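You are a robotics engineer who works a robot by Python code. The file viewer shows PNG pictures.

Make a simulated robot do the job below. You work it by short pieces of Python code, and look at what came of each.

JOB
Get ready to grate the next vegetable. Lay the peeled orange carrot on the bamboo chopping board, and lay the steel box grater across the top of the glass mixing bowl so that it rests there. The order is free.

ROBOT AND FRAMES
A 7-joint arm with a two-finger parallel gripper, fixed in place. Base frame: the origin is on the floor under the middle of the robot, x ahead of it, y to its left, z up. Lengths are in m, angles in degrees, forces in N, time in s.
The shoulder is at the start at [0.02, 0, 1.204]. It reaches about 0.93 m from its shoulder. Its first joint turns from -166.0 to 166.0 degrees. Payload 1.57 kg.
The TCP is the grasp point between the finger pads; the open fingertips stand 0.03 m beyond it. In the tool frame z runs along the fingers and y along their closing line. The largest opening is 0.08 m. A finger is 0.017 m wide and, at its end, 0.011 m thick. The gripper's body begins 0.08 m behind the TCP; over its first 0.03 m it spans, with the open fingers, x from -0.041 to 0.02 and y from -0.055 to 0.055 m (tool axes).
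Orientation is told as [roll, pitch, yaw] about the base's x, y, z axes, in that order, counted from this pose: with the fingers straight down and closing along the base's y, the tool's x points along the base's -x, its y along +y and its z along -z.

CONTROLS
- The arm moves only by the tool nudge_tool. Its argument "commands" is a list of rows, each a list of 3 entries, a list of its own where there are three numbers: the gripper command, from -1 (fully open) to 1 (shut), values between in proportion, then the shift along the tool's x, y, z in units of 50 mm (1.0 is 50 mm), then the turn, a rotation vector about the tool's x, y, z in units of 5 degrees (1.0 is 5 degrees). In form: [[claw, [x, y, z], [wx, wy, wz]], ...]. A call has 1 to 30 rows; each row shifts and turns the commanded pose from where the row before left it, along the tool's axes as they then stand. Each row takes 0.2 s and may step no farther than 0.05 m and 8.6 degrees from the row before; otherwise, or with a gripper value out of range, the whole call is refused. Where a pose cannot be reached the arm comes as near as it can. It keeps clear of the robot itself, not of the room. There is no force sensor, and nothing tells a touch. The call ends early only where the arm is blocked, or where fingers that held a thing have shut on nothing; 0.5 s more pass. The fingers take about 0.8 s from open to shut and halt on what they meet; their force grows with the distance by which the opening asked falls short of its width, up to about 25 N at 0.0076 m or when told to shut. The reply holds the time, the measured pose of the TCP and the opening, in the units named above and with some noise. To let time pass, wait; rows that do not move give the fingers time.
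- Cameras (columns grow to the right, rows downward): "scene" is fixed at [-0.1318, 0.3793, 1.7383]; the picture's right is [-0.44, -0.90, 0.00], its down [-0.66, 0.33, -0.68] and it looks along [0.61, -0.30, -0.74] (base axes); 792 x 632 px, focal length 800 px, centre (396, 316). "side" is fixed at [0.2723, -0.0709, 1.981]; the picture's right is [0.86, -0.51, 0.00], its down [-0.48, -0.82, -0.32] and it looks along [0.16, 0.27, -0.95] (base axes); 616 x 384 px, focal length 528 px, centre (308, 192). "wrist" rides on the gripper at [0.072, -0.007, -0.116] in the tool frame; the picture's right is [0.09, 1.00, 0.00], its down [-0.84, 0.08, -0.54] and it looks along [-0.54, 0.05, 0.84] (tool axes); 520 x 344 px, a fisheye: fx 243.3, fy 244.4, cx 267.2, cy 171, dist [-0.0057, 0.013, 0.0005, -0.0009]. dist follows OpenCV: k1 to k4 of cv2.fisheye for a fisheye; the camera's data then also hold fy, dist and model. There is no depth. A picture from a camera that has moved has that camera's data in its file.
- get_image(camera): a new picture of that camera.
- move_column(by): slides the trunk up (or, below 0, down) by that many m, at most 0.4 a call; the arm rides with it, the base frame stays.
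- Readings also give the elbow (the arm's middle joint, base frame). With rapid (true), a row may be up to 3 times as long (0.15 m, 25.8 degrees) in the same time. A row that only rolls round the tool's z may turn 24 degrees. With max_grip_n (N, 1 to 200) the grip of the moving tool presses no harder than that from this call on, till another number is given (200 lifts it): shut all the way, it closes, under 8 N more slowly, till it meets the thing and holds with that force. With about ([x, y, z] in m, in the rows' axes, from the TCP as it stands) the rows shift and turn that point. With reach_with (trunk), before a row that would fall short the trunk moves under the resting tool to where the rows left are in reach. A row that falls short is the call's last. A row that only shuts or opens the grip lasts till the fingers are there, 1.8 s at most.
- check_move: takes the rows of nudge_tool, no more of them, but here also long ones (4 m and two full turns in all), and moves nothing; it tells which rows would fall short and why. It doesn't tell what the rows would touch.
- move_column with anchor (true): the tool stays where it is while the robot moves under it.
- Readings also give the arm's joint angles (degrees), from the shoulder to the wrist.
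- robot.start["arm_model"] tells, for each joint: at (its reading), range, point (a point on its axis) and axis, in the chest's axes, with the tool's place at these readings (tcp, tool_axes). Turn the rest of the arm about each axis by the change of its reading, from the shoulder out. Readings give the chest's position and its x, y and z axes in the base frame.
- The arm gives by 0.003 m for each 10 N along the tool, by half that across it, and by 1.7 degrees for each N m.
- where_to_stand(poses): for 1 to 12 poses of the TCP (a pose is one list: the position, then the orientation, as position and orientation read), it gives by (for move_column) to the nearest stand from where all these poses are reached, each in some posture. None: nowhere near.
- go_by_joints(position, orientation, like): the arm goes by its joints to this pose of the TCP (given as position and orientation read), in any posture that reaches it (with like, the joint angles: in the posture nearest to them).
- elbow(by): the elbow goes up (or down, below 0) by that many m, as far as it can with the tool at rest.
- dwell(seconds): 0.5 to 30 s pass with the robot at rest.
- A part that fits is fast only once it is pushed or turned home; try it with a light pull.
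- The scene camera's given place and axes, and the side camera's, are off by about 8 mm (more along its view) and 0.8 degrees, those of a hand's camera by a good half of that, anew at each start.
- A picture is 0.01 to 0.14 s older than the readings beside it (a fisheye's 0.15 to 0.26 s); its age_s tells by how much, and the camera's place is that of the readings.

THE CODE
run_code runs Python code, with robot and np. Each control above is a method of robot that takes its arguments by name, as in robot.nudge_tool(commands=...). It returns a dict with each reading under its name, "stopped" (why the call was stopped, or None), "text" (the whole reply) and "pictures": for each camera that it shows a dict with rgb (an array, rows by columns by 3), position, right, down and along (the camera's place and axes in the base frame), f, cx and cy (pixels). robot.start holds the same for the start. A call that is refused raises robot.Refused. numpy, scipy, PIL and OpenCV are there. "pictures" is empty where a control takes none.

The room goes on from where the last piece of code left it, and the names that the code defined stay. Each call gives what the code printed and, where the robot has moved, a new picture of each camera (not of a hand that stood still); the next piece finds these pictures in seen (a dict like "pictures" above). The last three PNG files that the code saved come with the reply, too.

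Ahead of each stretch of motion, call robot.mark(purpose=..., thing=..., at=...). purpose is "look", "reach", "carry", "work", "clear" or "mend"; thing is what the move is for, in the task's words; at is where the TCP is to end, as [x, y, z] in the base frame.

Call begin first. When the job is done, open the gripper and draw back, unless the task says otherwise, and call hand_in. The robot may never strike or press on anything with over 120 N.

Request:
begin()

```text
The code runs in /workdir/runs/start0.
t: 0.0
position: [0.4454, -0.1925, 1.228]
orientation: [0.0, -0.1, 0.1]
width: 0.0801
joint angles: [20.4, 16.6, -5.1, 93.6, 1.5, 69.8, -25.8]
elbow: [0.1461, -0.053, 1.5394]
trunk travel left (down, up): [-0.384, 0.096]
chest position: [-0.0001, -0.0023, 1.2047]
chest axes: [[1.0, 0.0004, 0.0], [-0.0004, 1.0, 0.0], [0.0, 0.0, 1.0]]
at 0 s; pictures: scene, wrist, side
```

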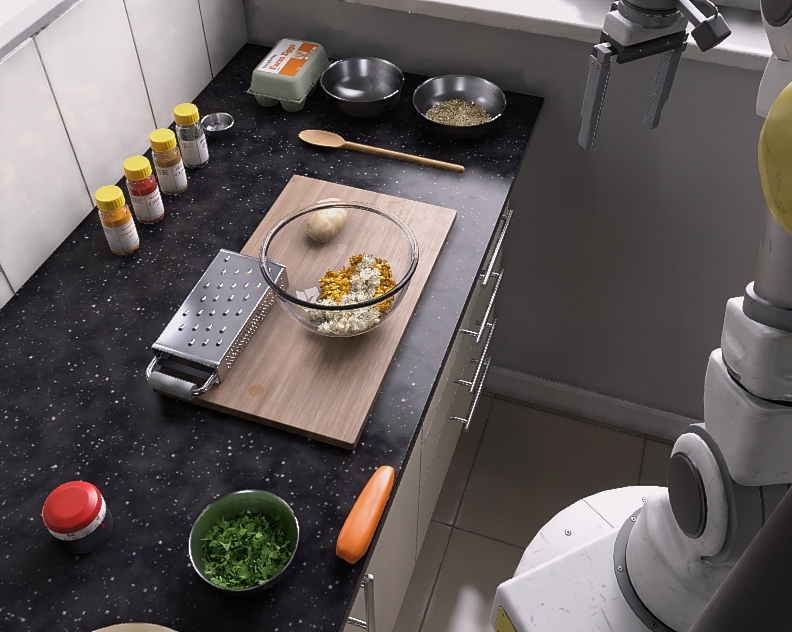

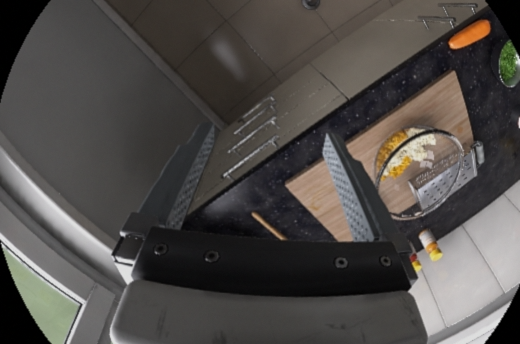

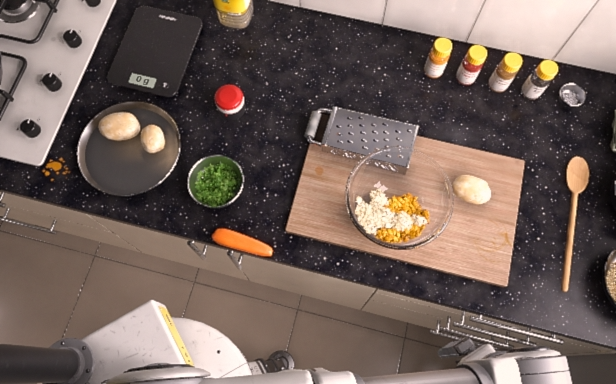

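```python
import numpy as np, cv2
from PIL import Image
print(robot.start.keys())
print(robot.start['arm_model'])
P=robot.start['pictures']
for k,v in P.items():
    print(k,{a:(b if a!='rgb' else b.shape) for a,b in v.items()})
def crop(pic,box,s,name):
    im=Image.fromarray(pic['rgb'].astype(np.uint8)).crop(box)
    im=im.resize((int(im.width*s),int(im.height*s)),Image.LANCZOS); im.save(name)
crop(P['scene'],(130,160,470,460),3.5,'a.png')
crop(P['side'],(190,80,540,300),3.5,'b.png')
crop(P['wrist'],(340,0,520,260),4,'c.png')
```

```text
dict_keys(['stopped', 'text', 't', 'position', 'orientation', 'width', 'joint angles', 'elbow', 'trunk travel left (down, up)', 'chest position', 'chest axes', 'pictures', 'arm_model'])
{'at': [20.38, 16.63, -5.08, 93.6, 1.55, 69.83, -25.82], 'range': [[-164.0, 164.0], [-84.0, 118.0], [-147.0, 147.0], [2.0, 147.0], [-164.0, 164.0], [-115.0, 115.0], [-172.0, 172.0]], 'point': [[0.02, 0.0, -0.14], [0.02, 0.0, 0.0], [0.049, -0.0108, 0.1035], [0.1461, -0.0501, 0.3352], [0.2491, -0.0988, 0.3298], [0.4445, -0.1932, 0.2501], [0.4445, -0.1932, 0.1801]], 'axis': [[0.0, 0.0, -1.0], [0.3483, 0.9374, 0.0], [0.2682, -0.0997, 0.9582], [0.4265, 0.9041, -0.0254], [0.8452, -0.4084, -0.3446], [0.4351, 0.9004, 0.0], [0.0001, 0.0, -1.0]], 'slides': [False, False, False, False, False, False, False], 'tcp': [0.4445, -0.1933, 0.0251], 'tool_axes': [[-1.0, -0.0005, -0.0001], [-0.0005, 1.0, 0.0], [0.0001, 0.0, -1.0]]}
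scene {'position': array([-0.1318,  0.3793,  1.7383]), 'right': array([-0.4408, -0.8976,  0.    ]), 'down': array([-0.662 ,  0.3251, -0.6754]), 'along': array([ 0.6062, -0.2977, -0.7375]), 'f': 799.9, 'cx': 396.0, 'cy': 316.0, 'age_s': 0.108, 'rgb': (632, 792, 3)}
wrist {'position': array([ 0.3714, -0.2001,  1.3447]), 'right': array([-9.350e-02,  9.957e-01,  6.000e-04]), 'down': array([0.8374, 0.0783, 0.5409]), 'along': array([ 0.5385,  0.0512, -0.8411]), 'f': 243.3, 'cx': 267.2, 'cy': 171.0, 'fy': 244.4, 'dist': array([-0.0057,  0.013 ,  0.0005, -0.0009]), 'model': 'fisheye', 'age_s': 0.192, 'rgb': (344, 520, 3)}
side {'position': array([ 0.2723, -0.0709,  1.981 ]), 'right': array([ 0.8607, -0.5091,  0.    ]), 'down': array([-0.4825, -0.8157, -0.3192]), 'along': array([ 0.1625,  0.2747, -0.9477]), 'f': 527.5, 'cx': 308.0, 'cy': 192.0, 'age_s': 0.087, 'rgb': (384, 616, 3)}
at 0 s; pictures: a.png, b.png, c.png
```

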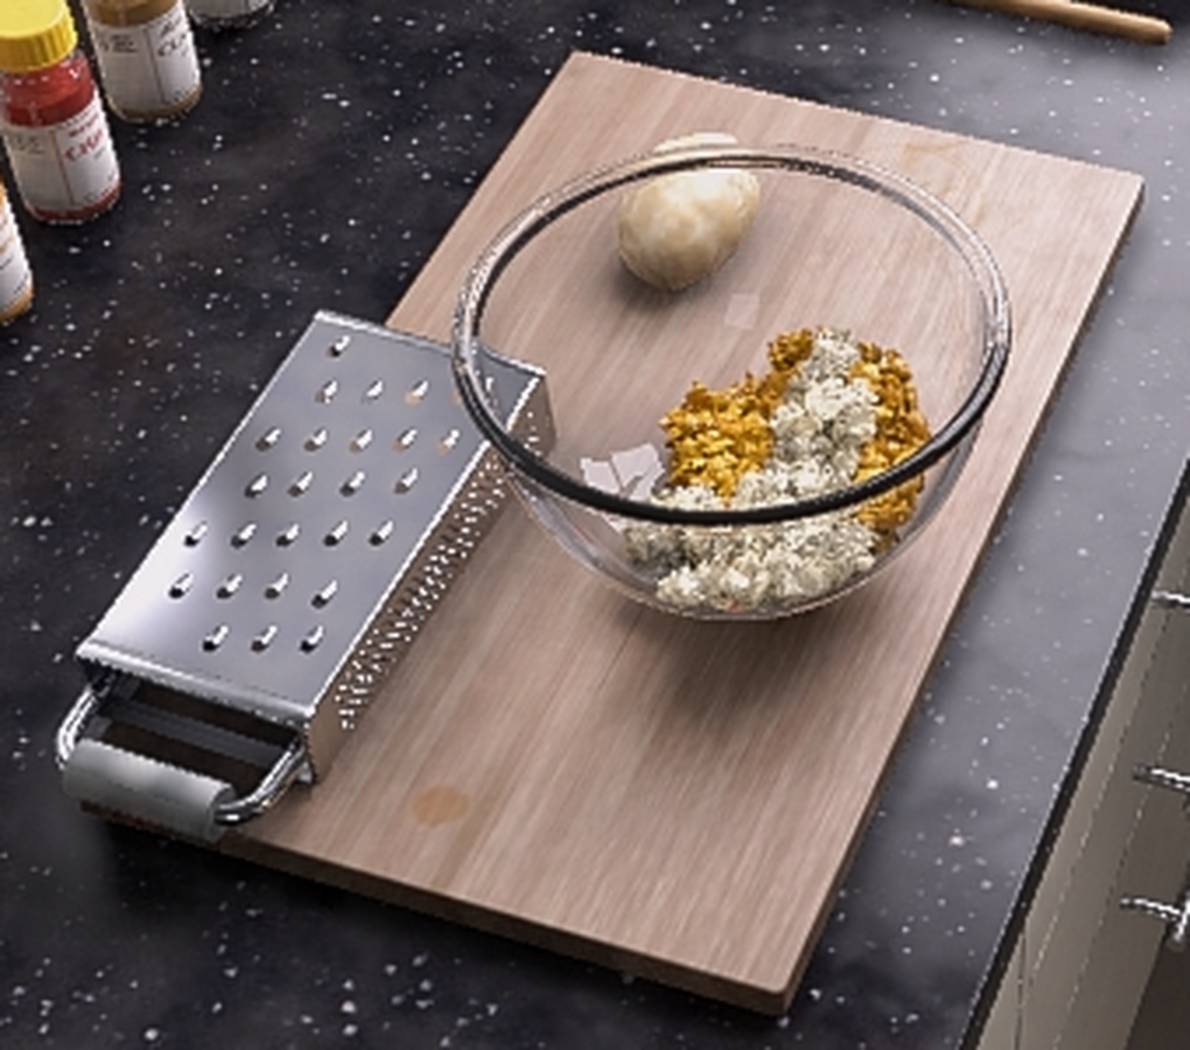

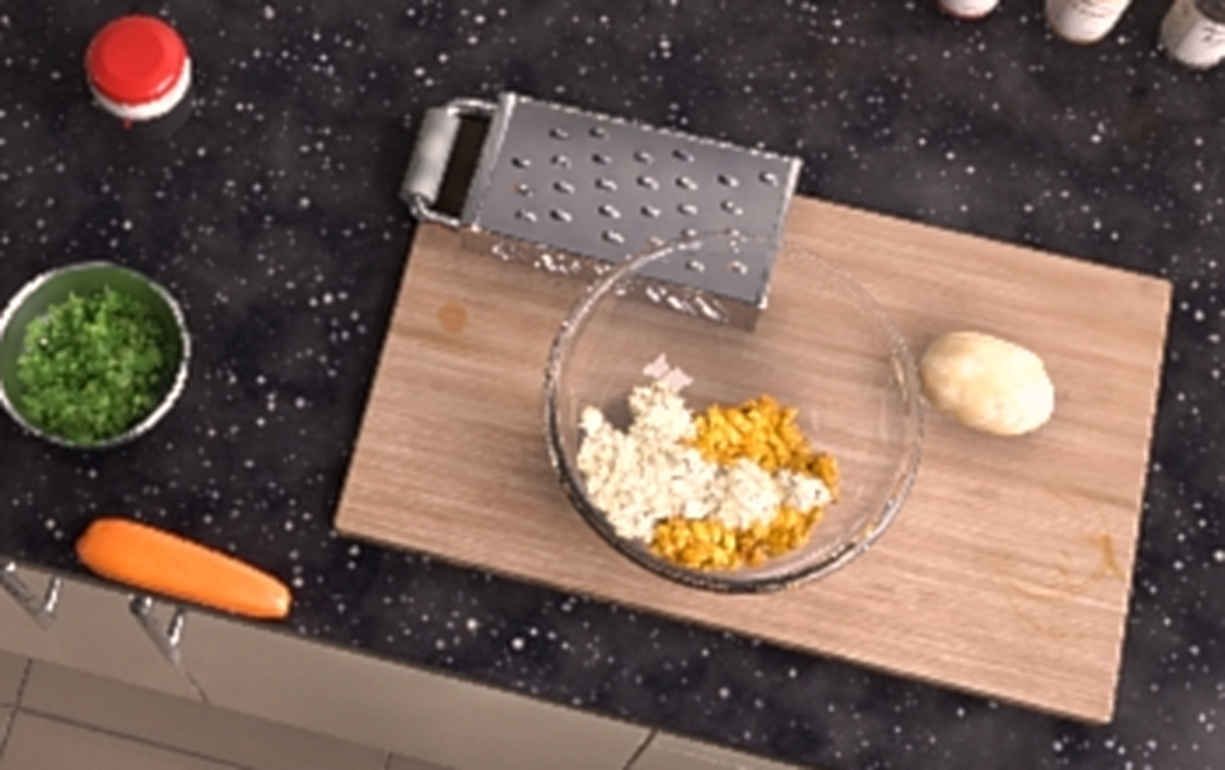

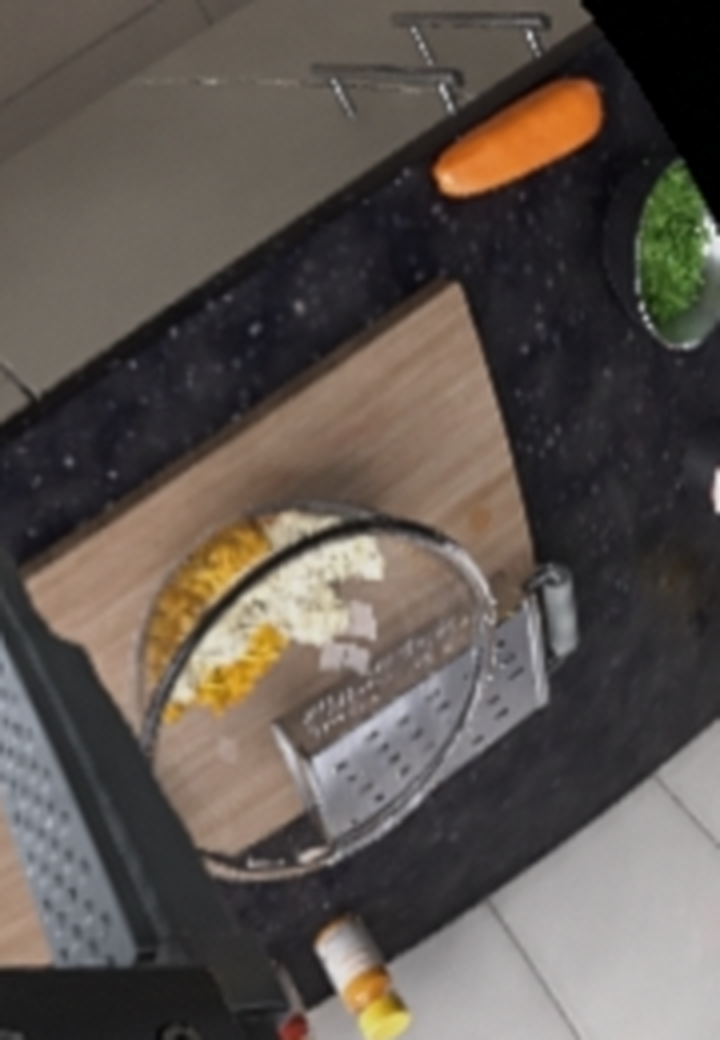

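```python
def ray(c,u,v):
    if c.get('model')=='fisheye':
        K=np.array([[c['f'],0,c['cx']],[0,c['fy'],c['cy']],[0,0,1.]])
        x=(u-c['cx'])/c['f']; y=(v-c['cy'])/c['fy']; td=np.hypot(x,y); th=td
        k=c['dist']
        for _ in range(20): th=td/(1+k[0]*th**2+k[1]*th**4+k[2]*th**6+k[3]*th**8)
        d=np.sin(th)*(x/td*np.array(c['right'])+y/td*np.array(c['down']))+np.cos(th)*np.array(c['along'])
    else:
        d=(u-c['cx'])/c['f']*np.array(c['right'])+(v-c['cy'])/c['f']*np.array(c['down'])+np.array(c['along'])
    return np.array(c['position']),d/np.linalg.norm(d)
def proj(c,p):
    q=np.array(p)-c['position']; x,y,z=q@c['right'],q@c['down'],q@c['along']
    if c.get('model')=='fisheye':
        r=np.hypot(x,y); th=np.arctan2(r,z);k=c['dist']; td=th*(1+k[0]*th**2+k[1]*th**4+k[2]*th**6+k[3]*th**8)
        return np.stack([c['cx']+c['f']*td*x/r,c['cy']+c['fy']*td*y/r],-1)
    return np.stack([c['cx']+c['f']*x/z,c['cy']+c['f']*y/z],-1)
def tri(obs):
    A=np.zeros((3,3));b=np.zeros(3)
    for c,(u,v) in obs:
        o,d=ray(c,u,v);M=np.eye(3)-np.outer(d,d);A+=M;b+=M@o
    p=np.linalg.solve(A,b)
    return p,[np.round(proj(c,p)-np.array(uv),1) for c,uv in obs]
def onz(c,u,v,z):
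    o,d=ray(c,u,v);return o+d*(z-o[2])/d[2]
S,D,W0=P['scene'],P['side'],P['wrist']
a=lambda x,y:(130+x/3.5-.5,160+y/3.5-.5)
b=lambda x,y:(190+x/3.5-.5,80+y/3.5-.5)
c=lambda x,y:(340+x/4-.5,y/4-.5)
pts={'board near-left':[(S,a(785,995)),(D,b(335,527)),(W0,c(460,283))],
'board near-right':[(S,a(1145,177)),(D,b(1110,720)),(W0,(285,183))],
'board far-right':[(S,a(575,52)),(D,b(1172,283))],
'gr top far wide':[(S,a(319,313)),(D,b(801,160))],
'gr top near wide':[(S,a(545,372)),(D,b(765,306)),(W0,c(306,762))],
'gr top far handle':[(S,a(77,655)),(D,b(503,94)),(W0,c(549,705))],
'gr top near handle':[(S,a(308,722)),(D,b(463,228)),(W0,c(529,597))],
'gr bottom near wide':[(S,a(556,442)),(D,b(755,330)),(W0,c(275,722))],
'stain':[(S,a(440,806)),(D,b(452,317)),(W0,c(481,516))],
'handle mid':[(S,a(148,785)),(D,b(430,155)),(W0,c(562,610))],
'carrot tip':[(S,(387,468)),(D,b(289,602)),(W0,c(436,178))],
'carrot thick':[(S,(345,556)),(D,b(82,545)),(W0,c(602,100))],
'red lid':[(S,(72,503)),(D,b(136,53))],
}
for k,v in pts.items():
    p,e=tri(v);print(k,p.round(4),e, tri(v[:2])[0].round(4))
```

```text
board near-left [0.3673 0.1872 0.9265] [array([2.5, 2. ]), array([-1.4,  0.9]), array([0.4, 3.3])] [0.3711 0.1882 0.9256]
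board near-right [ 0.6887 -0.1333  0.9206] [array([2.2, 5.3]), array([-3.6,  1. ]), array([-1.1,  7.1])] [ 0.6952 -0.1342  0.9256]
board far-right [0.8935 0.0613 0.9242] [array([1.1, 0.5]), array([ 0.1, -0.9])] [0.8935 0.0613 0.9242]
gr top far wide [0.7239 0.2334 0.9686] [array([1. , 0.5]), array([ 0.1, -0.7])] [0.7239 0.2334 0.9686]
gr top near wide [0.6452 0.1653 0.9681] [array([1.7, 4. ]), array([-2.6,  1.1]), array([-0.7,  4.8])] [0.6508 0.1647 0.9702]
gr top far handle [0.5903 0.3666 0.9606] [array([2.6, 3.3]), array([-1.6,  0.1]), array([-0.3,  3. ])] [0.5946 0.3667 0.9612]
gr top near handle [0.5235 0.3011 0.9578] [array([3. , 4.8]), array([-1.1,  0.9]), array([0.4, 4.1])] [0.5264 0.3013 0.963 ]
gr bottom near wide [0.6457 0.1646 0.9281] [array([1.7, 3.9]), array([-2.6,  1.2]), array([-0.6,  4.8])] [0.6518 0.1641 0.9299]
stain [0.4934 0.2661 0.925 ] [array([3.3, 4.1]), array([-1.9,  1.1]), array([0.2, 4.7])] [0.4989 0.267  0.9267]
handle mid [0.5337 0.3594 0.9429] [array([2.9, 4.6]), array([-1.6,  1. ]), array([0.1, 4.2])] [0.5382 0.3597 0.9463]
carrot tip [0.3217 0.1628 0.9187] [array([4.3, 3. ]), array([-1.5,  1.4]), array([1.2, 4.9])] [0.3266 0.1647 0.9189]
carrot thick [0.2367 0.2535 0.9348] [array([4.6, 1.6]), array([-1. , -0.8]), array([0.2, 2.2])] [0.2397 0.2545 0.9315]
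red lid [0.4109 0.5016 0.9672] [array([-0.2, -0. ]), array([0. , 0.1])] [0.4109 0.5016 0.9672]
at 0 s; pictures: none, as the robot has not moved
```

```python
def avg(cam,n=6):
    ps=[robot.get_image(camera=cam) for _ in range(n)]
    c=dict(ps[-1]['pictures'][cam])
    c['rgb']=np.mean([p['pictures'][cam]['rgb'].astype(float) for p in ps],0)
    for k in ('position','right','down','along'):
        c[k]=np.mean([p['pictures'][cam][k] for p in ps],0)
    c['reply']={k:v for k,v in ps[-1].items() if k!='pictures'}
    return c
S0=avg('scene',4);D0=avg('side',4);W0=avg('wrist',4)
print(W0['reply'])
def crop(pic,box,s,name=None,g=1.0):
    arr=(255*(np.clip(pic['rgb'],0,255)/255.)**g).astype(np.uint8)
    im=Image.fromarray(arr).crop(box)
    im=im.resize((int(im.width*s),int(im.height*s)),Image.BICUBIC)
    if name: im.save(name)
    return im
crop(S0,(135,320,245,420),10,'a.png',0.7)
crop(D0,(295,95,430,185),9,'b.png',0.8)
crop(S0,(560,0,740,160),6,'c.png',0.7)
```

```text
{'stopped': None, 'text': 'taken', 'taken': ''}
at 0 s; pictures: a.png, b.png, c.png
```

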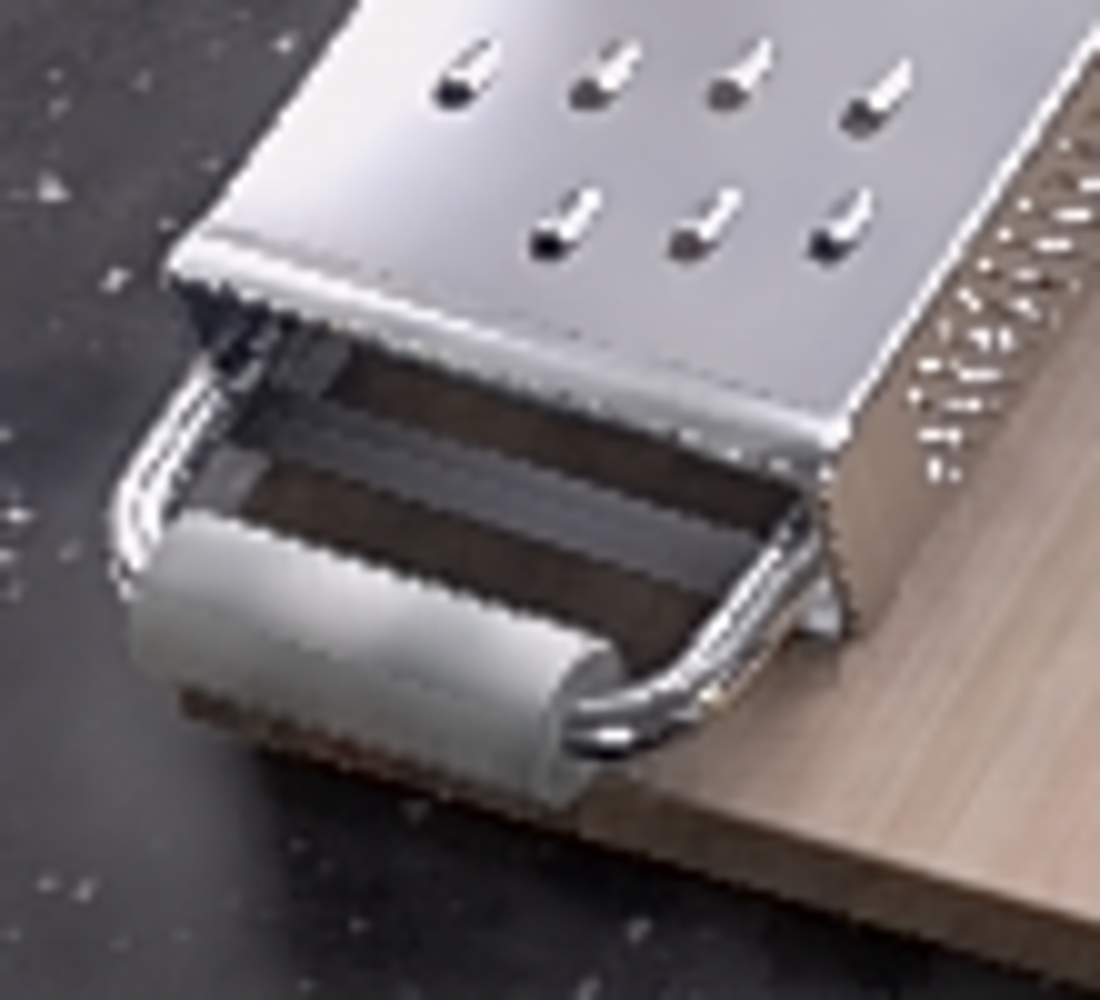

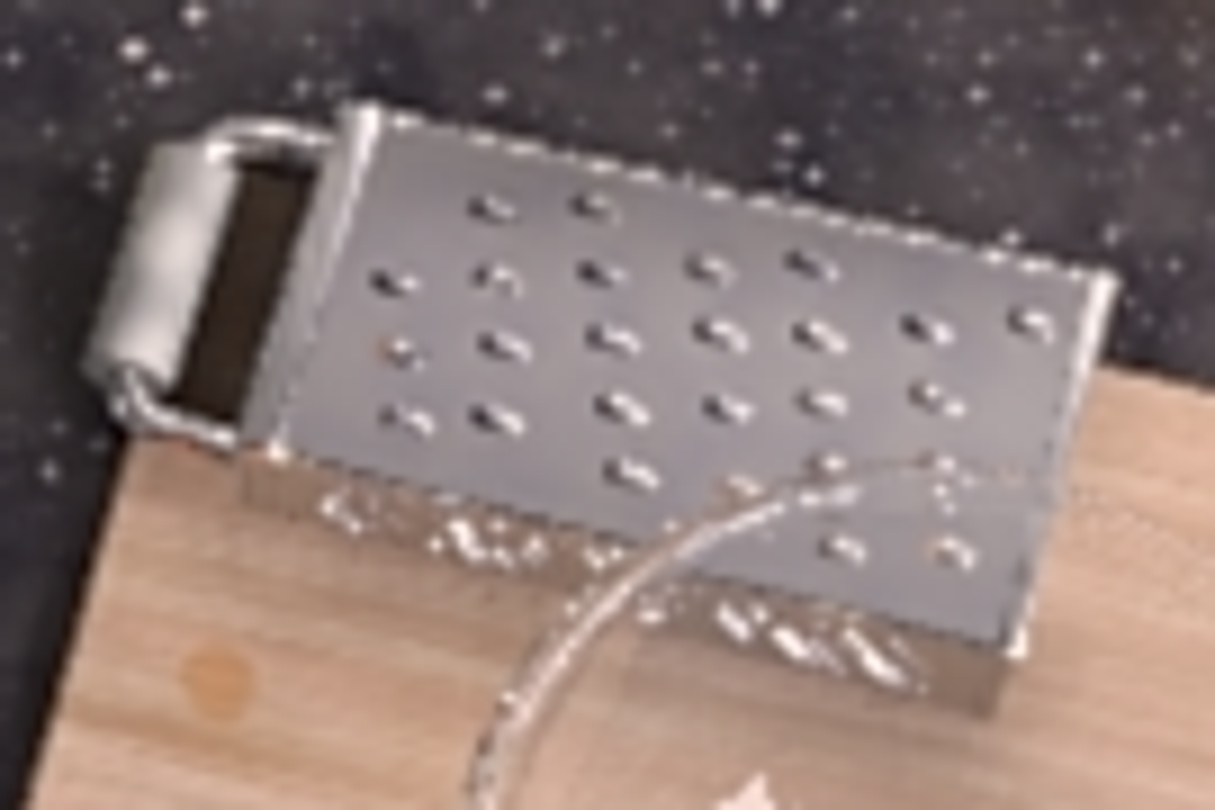

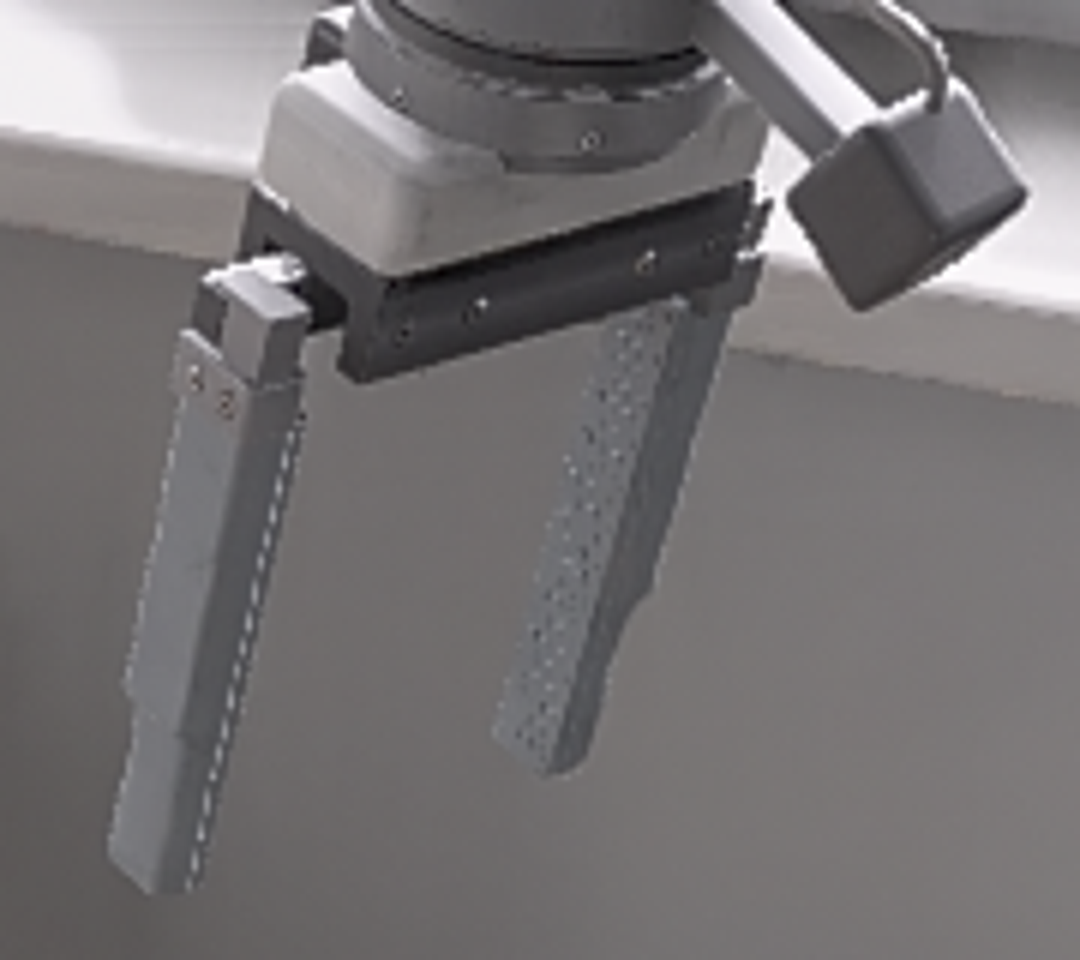

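```python
from scipy.spatial.transform import Rotation as Rot, Slerp
from scipy.optimize import least_squares
R0=np.diag([-1.,1,-1])
def Rof(o): return Rot.from_euler('xyz',o,degrees=True).as_matrix()@R0
def oof(R): return Rot.from_matrix(R@R0).as_euler('xyz',degrees=True)
def claw(w): return float(np.clip(1-2*w/0.08,-1,1))
def rows_from(p,R,seq):
    rows=[]
    for p2,R2,g in seq:
        rows.append([float(g),(R.T@(np.array(p2)-p)/0.05).tolist(),(Rot.from_matrix(R.T@R2).as_rotvec(degrees=True)/5).tolist()])
        p,R=np.array(p2),R2
    return rows
U=np.array([1,-1,0])/2**.5;V=np.array([1,1,0])/2**.5;Z=np.array([0,0,1.])
uvz=lambda p:np.round([p@U,p@V,p[2]],4)
# bowl rim (centre line of the rolled rim)
rimS=[a(*q) for q in [(462,335),(480,400),(530,462),(610,503),(700,517),(800,511),(900,475),(970,410),(1001,330),(975,255),(900,192),(800,160),(720,155),(620,172),(530,218),(478,280)]]
rimD=[b(*q) for q in [(551,400),(570,490),(640,562),(730,586),(820,568),(890,510),(920,420),(895,325),(830,262),(740,234),(650,255),(580,312)]]
def res(x):
    return [np.linalg.norm(onz(cc,*q,x[2])[:2]-x[:2])-x[3] for cc,L in((S0,rimS),(D0,rimD)) for q in L]
r=least_squares(res,[.6,.1,1.02,.1]);print(r.x,uvz(r.x[:3]),np.round(r.fun,4))
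p0=np.array(robot.start['position']);Rs=Rof(robot.start['orientation'])
seq=[([.283,.21,1.03],Rof([0,0,-45]),-.5),([.283,.21,.94],Rof([0,0,-45]),-.5),([.283,.21,1.0],Rof([0,0,-45]),1),(.18*U+.47*V+.97*Z,Rof([0,0,45]),1),(.18*U+.47*V+1.04*Z,Rof([0,0,45]),1),([.538,.36,1.03],Rof([0,0,45]),0),([.538,.36,.96],Rof([0,0,45]),0),(.21*U+.49*V+1.08*Z,Rof([0,0,45]),1)]
print(robot.check_move(commands=rows_from(p0,Rs,seq)))
```

```text
[0.58149338 0.11097002 1.03174808 0.0991799 ] [0.3327 0.4896 1.0317] [ 0.0005 -0.0016 -0.001  -0.0009 -0.0018 -0.001  -0.0003 -0.0015 -0.0004
 -0.0016 -0.0023 -0.0022 -0.0011  0.0006  0.0015  0.0009  0.0005  0.0037
  0.0043  0.0018 -0.     -0.0004  0.0005  0.002   0.0017  0.0011 -0.0021
 -0.001 ]
{'stopped': None, 'text': 'every row is in reach', 'every row is in reach': '', 'pictures': {}}
at 0 s; pictures: scene, wrist, side
```

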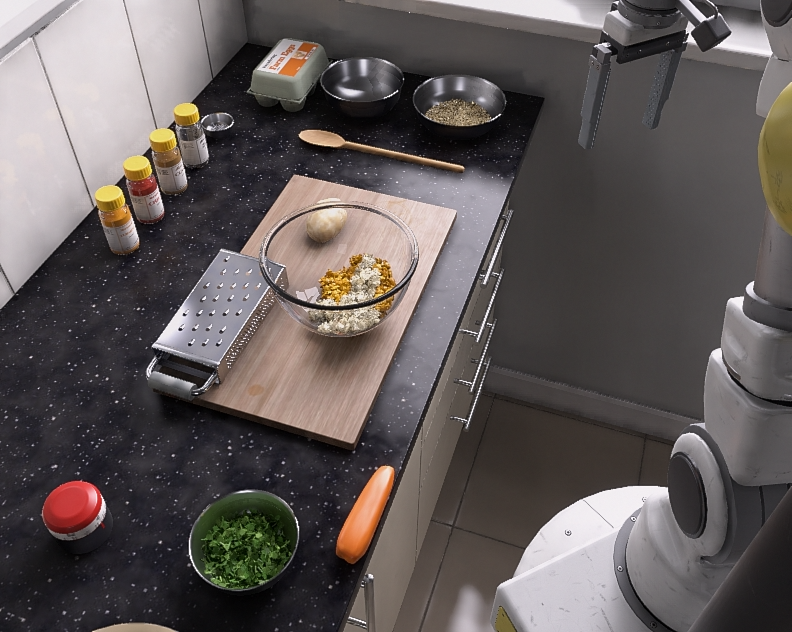

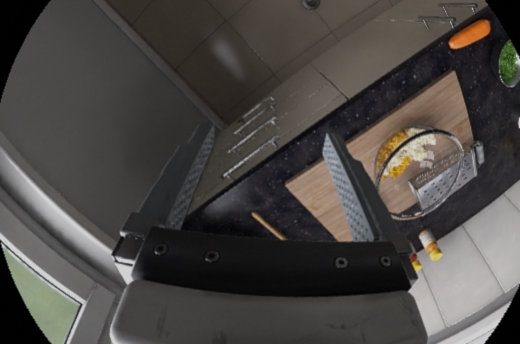

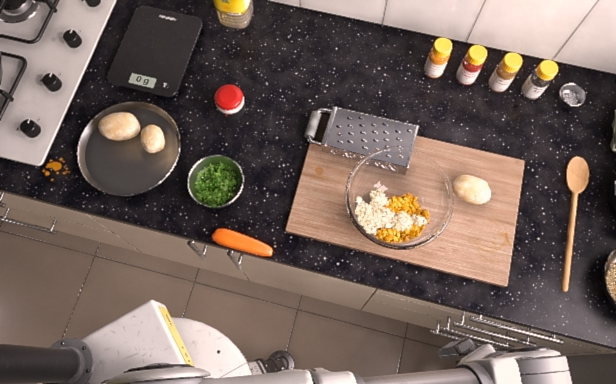

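```python
from math import comb
cur={'p':p0.copy(),'R':Rs.copy(),'g':-1.}
log=[]
def bez(ctrl,t):
    n=len(ctrl)-1
    return sum(comb(n,i)*((1-t)**(n-i)*t**i)[:,None]*np.array(ctrl[i]) for i in range(n+1))
def path(ctrl,R2,g2=None,n=12,rw=(0,1),gw=(0,1),start=None):
    st=start or cur
    ctrl=[st['p']]+[np.array(x,float) for x in ctrl]
    t=np.linspace(0,1,400);B=bez(ctrl,t);L=np.r_[0,np.cumsum(np.linalg.norm(np.diff(B,axis=0),axis=1))]+1e-9*t
    vel=np.minimum(1,np.minimum((np.arange(n)+.5)/(.25*n),(n-np.arange(n)-.5)/(.3*n)));s=np.cumsum(vel)/vel.sum()
    sl=Slerp([0,1],Rot.from_matrix([st['R'],R2]));g2=st['g'] if g2 is None else g2
    out=[]
    for si in s:
        p=np.array([np.interp(si*L[-1],L,B[:,k]) for k in range(3)])
        f=np.clip((si-rw[0])/(rw[1]-rw[0]),0,1);h=np.clip((si-gw[0])/(gw[1]-gw[0]),0,1)
        out.append((p,sl(f).as_matrix(),st['g']+(g2-st['g'])*h))
    return out
def run(seq,**kw):
    rows=rows_from(cur['p'],cur['R'],seq)
    r=robot.nudge_tool(commands=rows,**kw)
    pm=np.array(r['position']);Rm=Rof(r['orientation'])
    print(r['text']);print('aim',np.round(seq[-1][0],4),oof(seq[-1][1]).round(1),'uvz',uvz(pm))
    cur['g']=seq[-1][2]
    cur['p']=pm;cur['R']=Rm
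    if not r['stopped'] and np.linalg.norm(pm-seq[-1][0])<0.002:
        cur['p']=(pm+seq[-1][0])/2;cur['R']=Slerp([0,1],Rot.from_matrix([Rm,seq[-1][1]]))(.5).as_matrix()
    log.append(r);return r
tgt=[.283,.209,1.02]
seq=path([[.40,.05,1.22],[.283,.209,1.16],tgt],Rof([0,0,-45.5]),claw(.066),n=16,rw=(0,.9))
robot.mark(purpose='reach',thing='peeled orange carrot',at=[.283,.209,.94])
r=run(seq)
S1=avg('scene',3);D1=avg('side',3);W1=avg('wrist',6)
crop(W1,(0,0,520,344),2.5,'a.png',.8)
```

```text
t: 3.6
position: [0.2816, 0.2078, 1.0223]
orientation: [-0.1, 0.1, -45.6]
width: 0.0652
joint angles: [-24.9, 19.6, 15.0, 133.9, -10.6, 27.6, 94.0]
elbow: [0.1557, 0.0732, 1.5335]
joints allow a turn about the tool's z of: [150.0, -320.0]
trunk travel left (down, up): [-0.384, 0.096]
chest position: [0.0, -0.0022, 1.2047]
chest axes: [[1.0, 0.0, -0.0001], [0.0, 1.0, -0.0001], [0.0001, 0.0001, 1.0]]
aim [0.283 0.209 1.02 ] [  0.    0.  -45.5] uvz [0.0522 0.3461 1.0223]
at 4 s; pictures: scene, wrist, side, a.png
```

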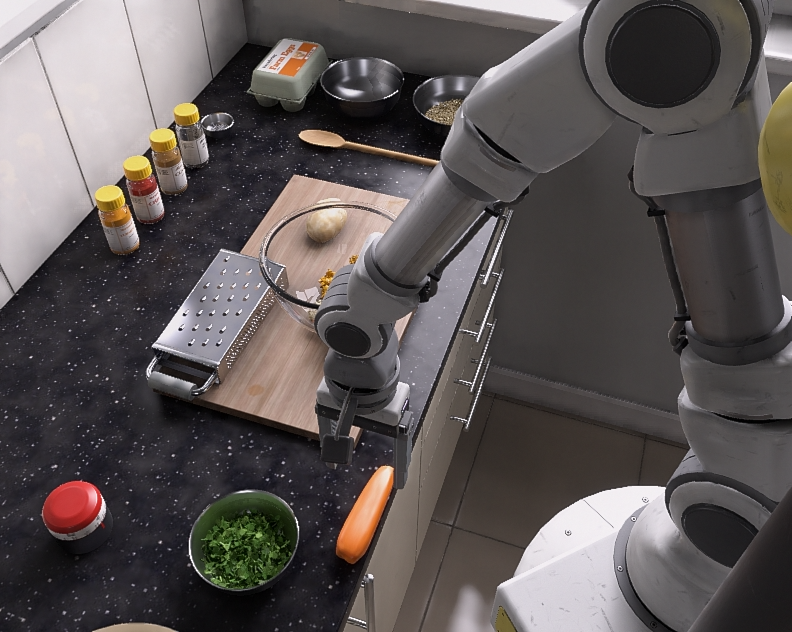

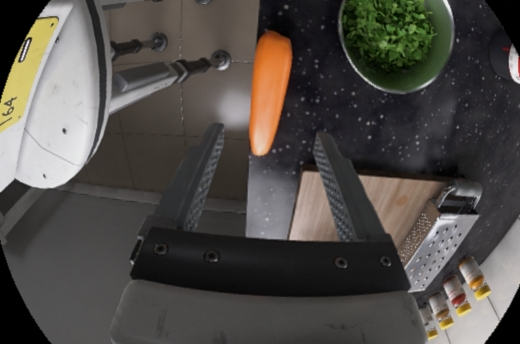

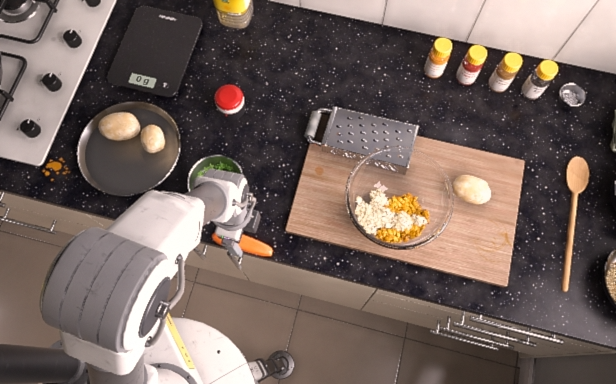

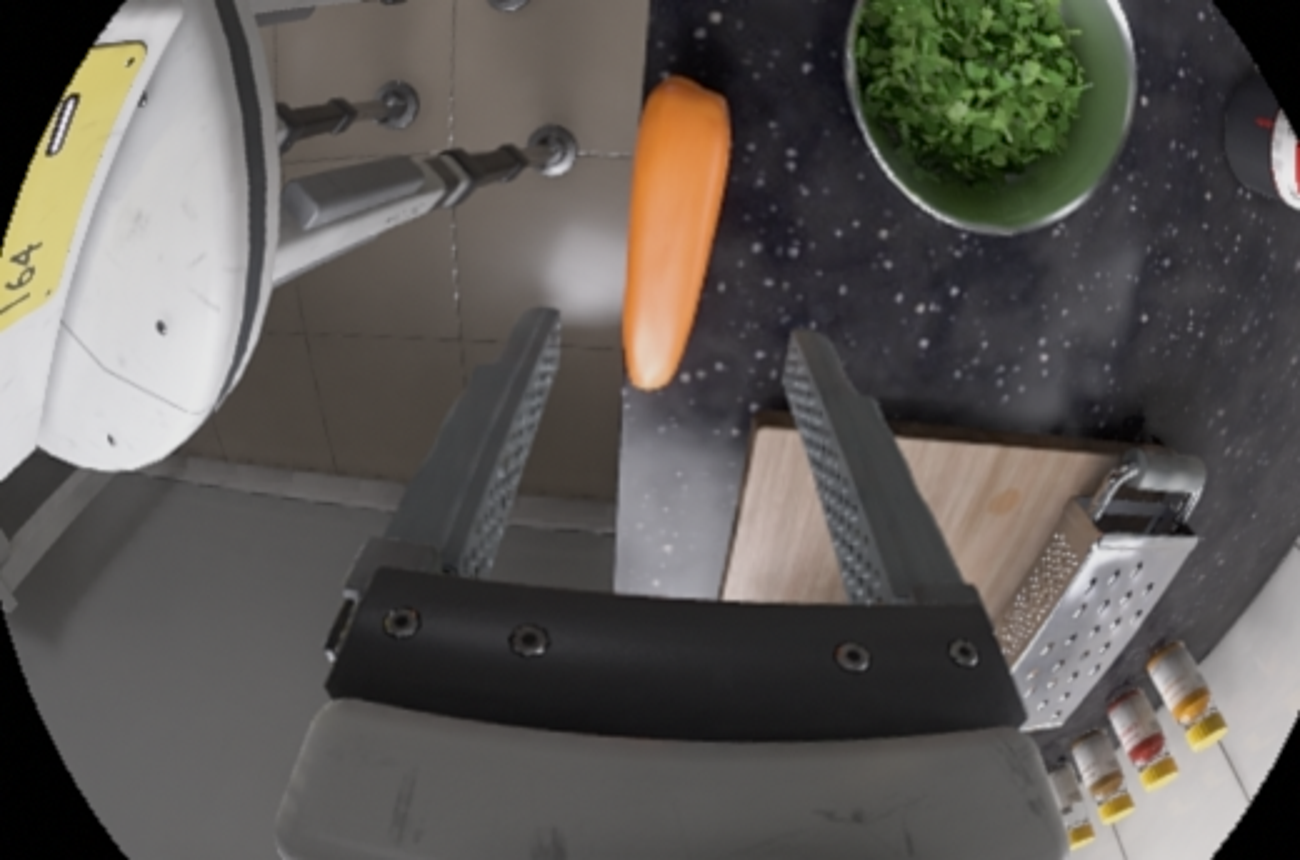

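```python
def ortho(cam,z,ur=(-.15,.8),vr=(.3,.95),res=.001):
    uu=np.arange(ur[0],ur[1],res);vv=np.arange(vr[1],vr[0],-res)
    G=uu[None,:,None]*U+vv[:,None,None]*V+z*Z
    q=proj(cam,G).astype(np.float32)
    return cv2.remap(cam['rgb'].astype(np.float32),q[...,0],q[...,1],cv2.INTER_CUBIC),q
ims=[ortho(cc,.905)[0] for cc in (S0,D0,W0,W1)]
big=np.vstack([np.hstack(ims[:2]),np.hstack(ims[2:])])
Image.fromarray((255*(np.clip(big,0,255)/255)**.7).astype(np.uint8)).save('a.png')
crop(S1,(300,370,430,500),8,'b.png',.7)
crop(W1,(170,100,370,200),7,'c.png',.6)
```

```text
at 4 s; pictures: a.png, b.png, c.png
```

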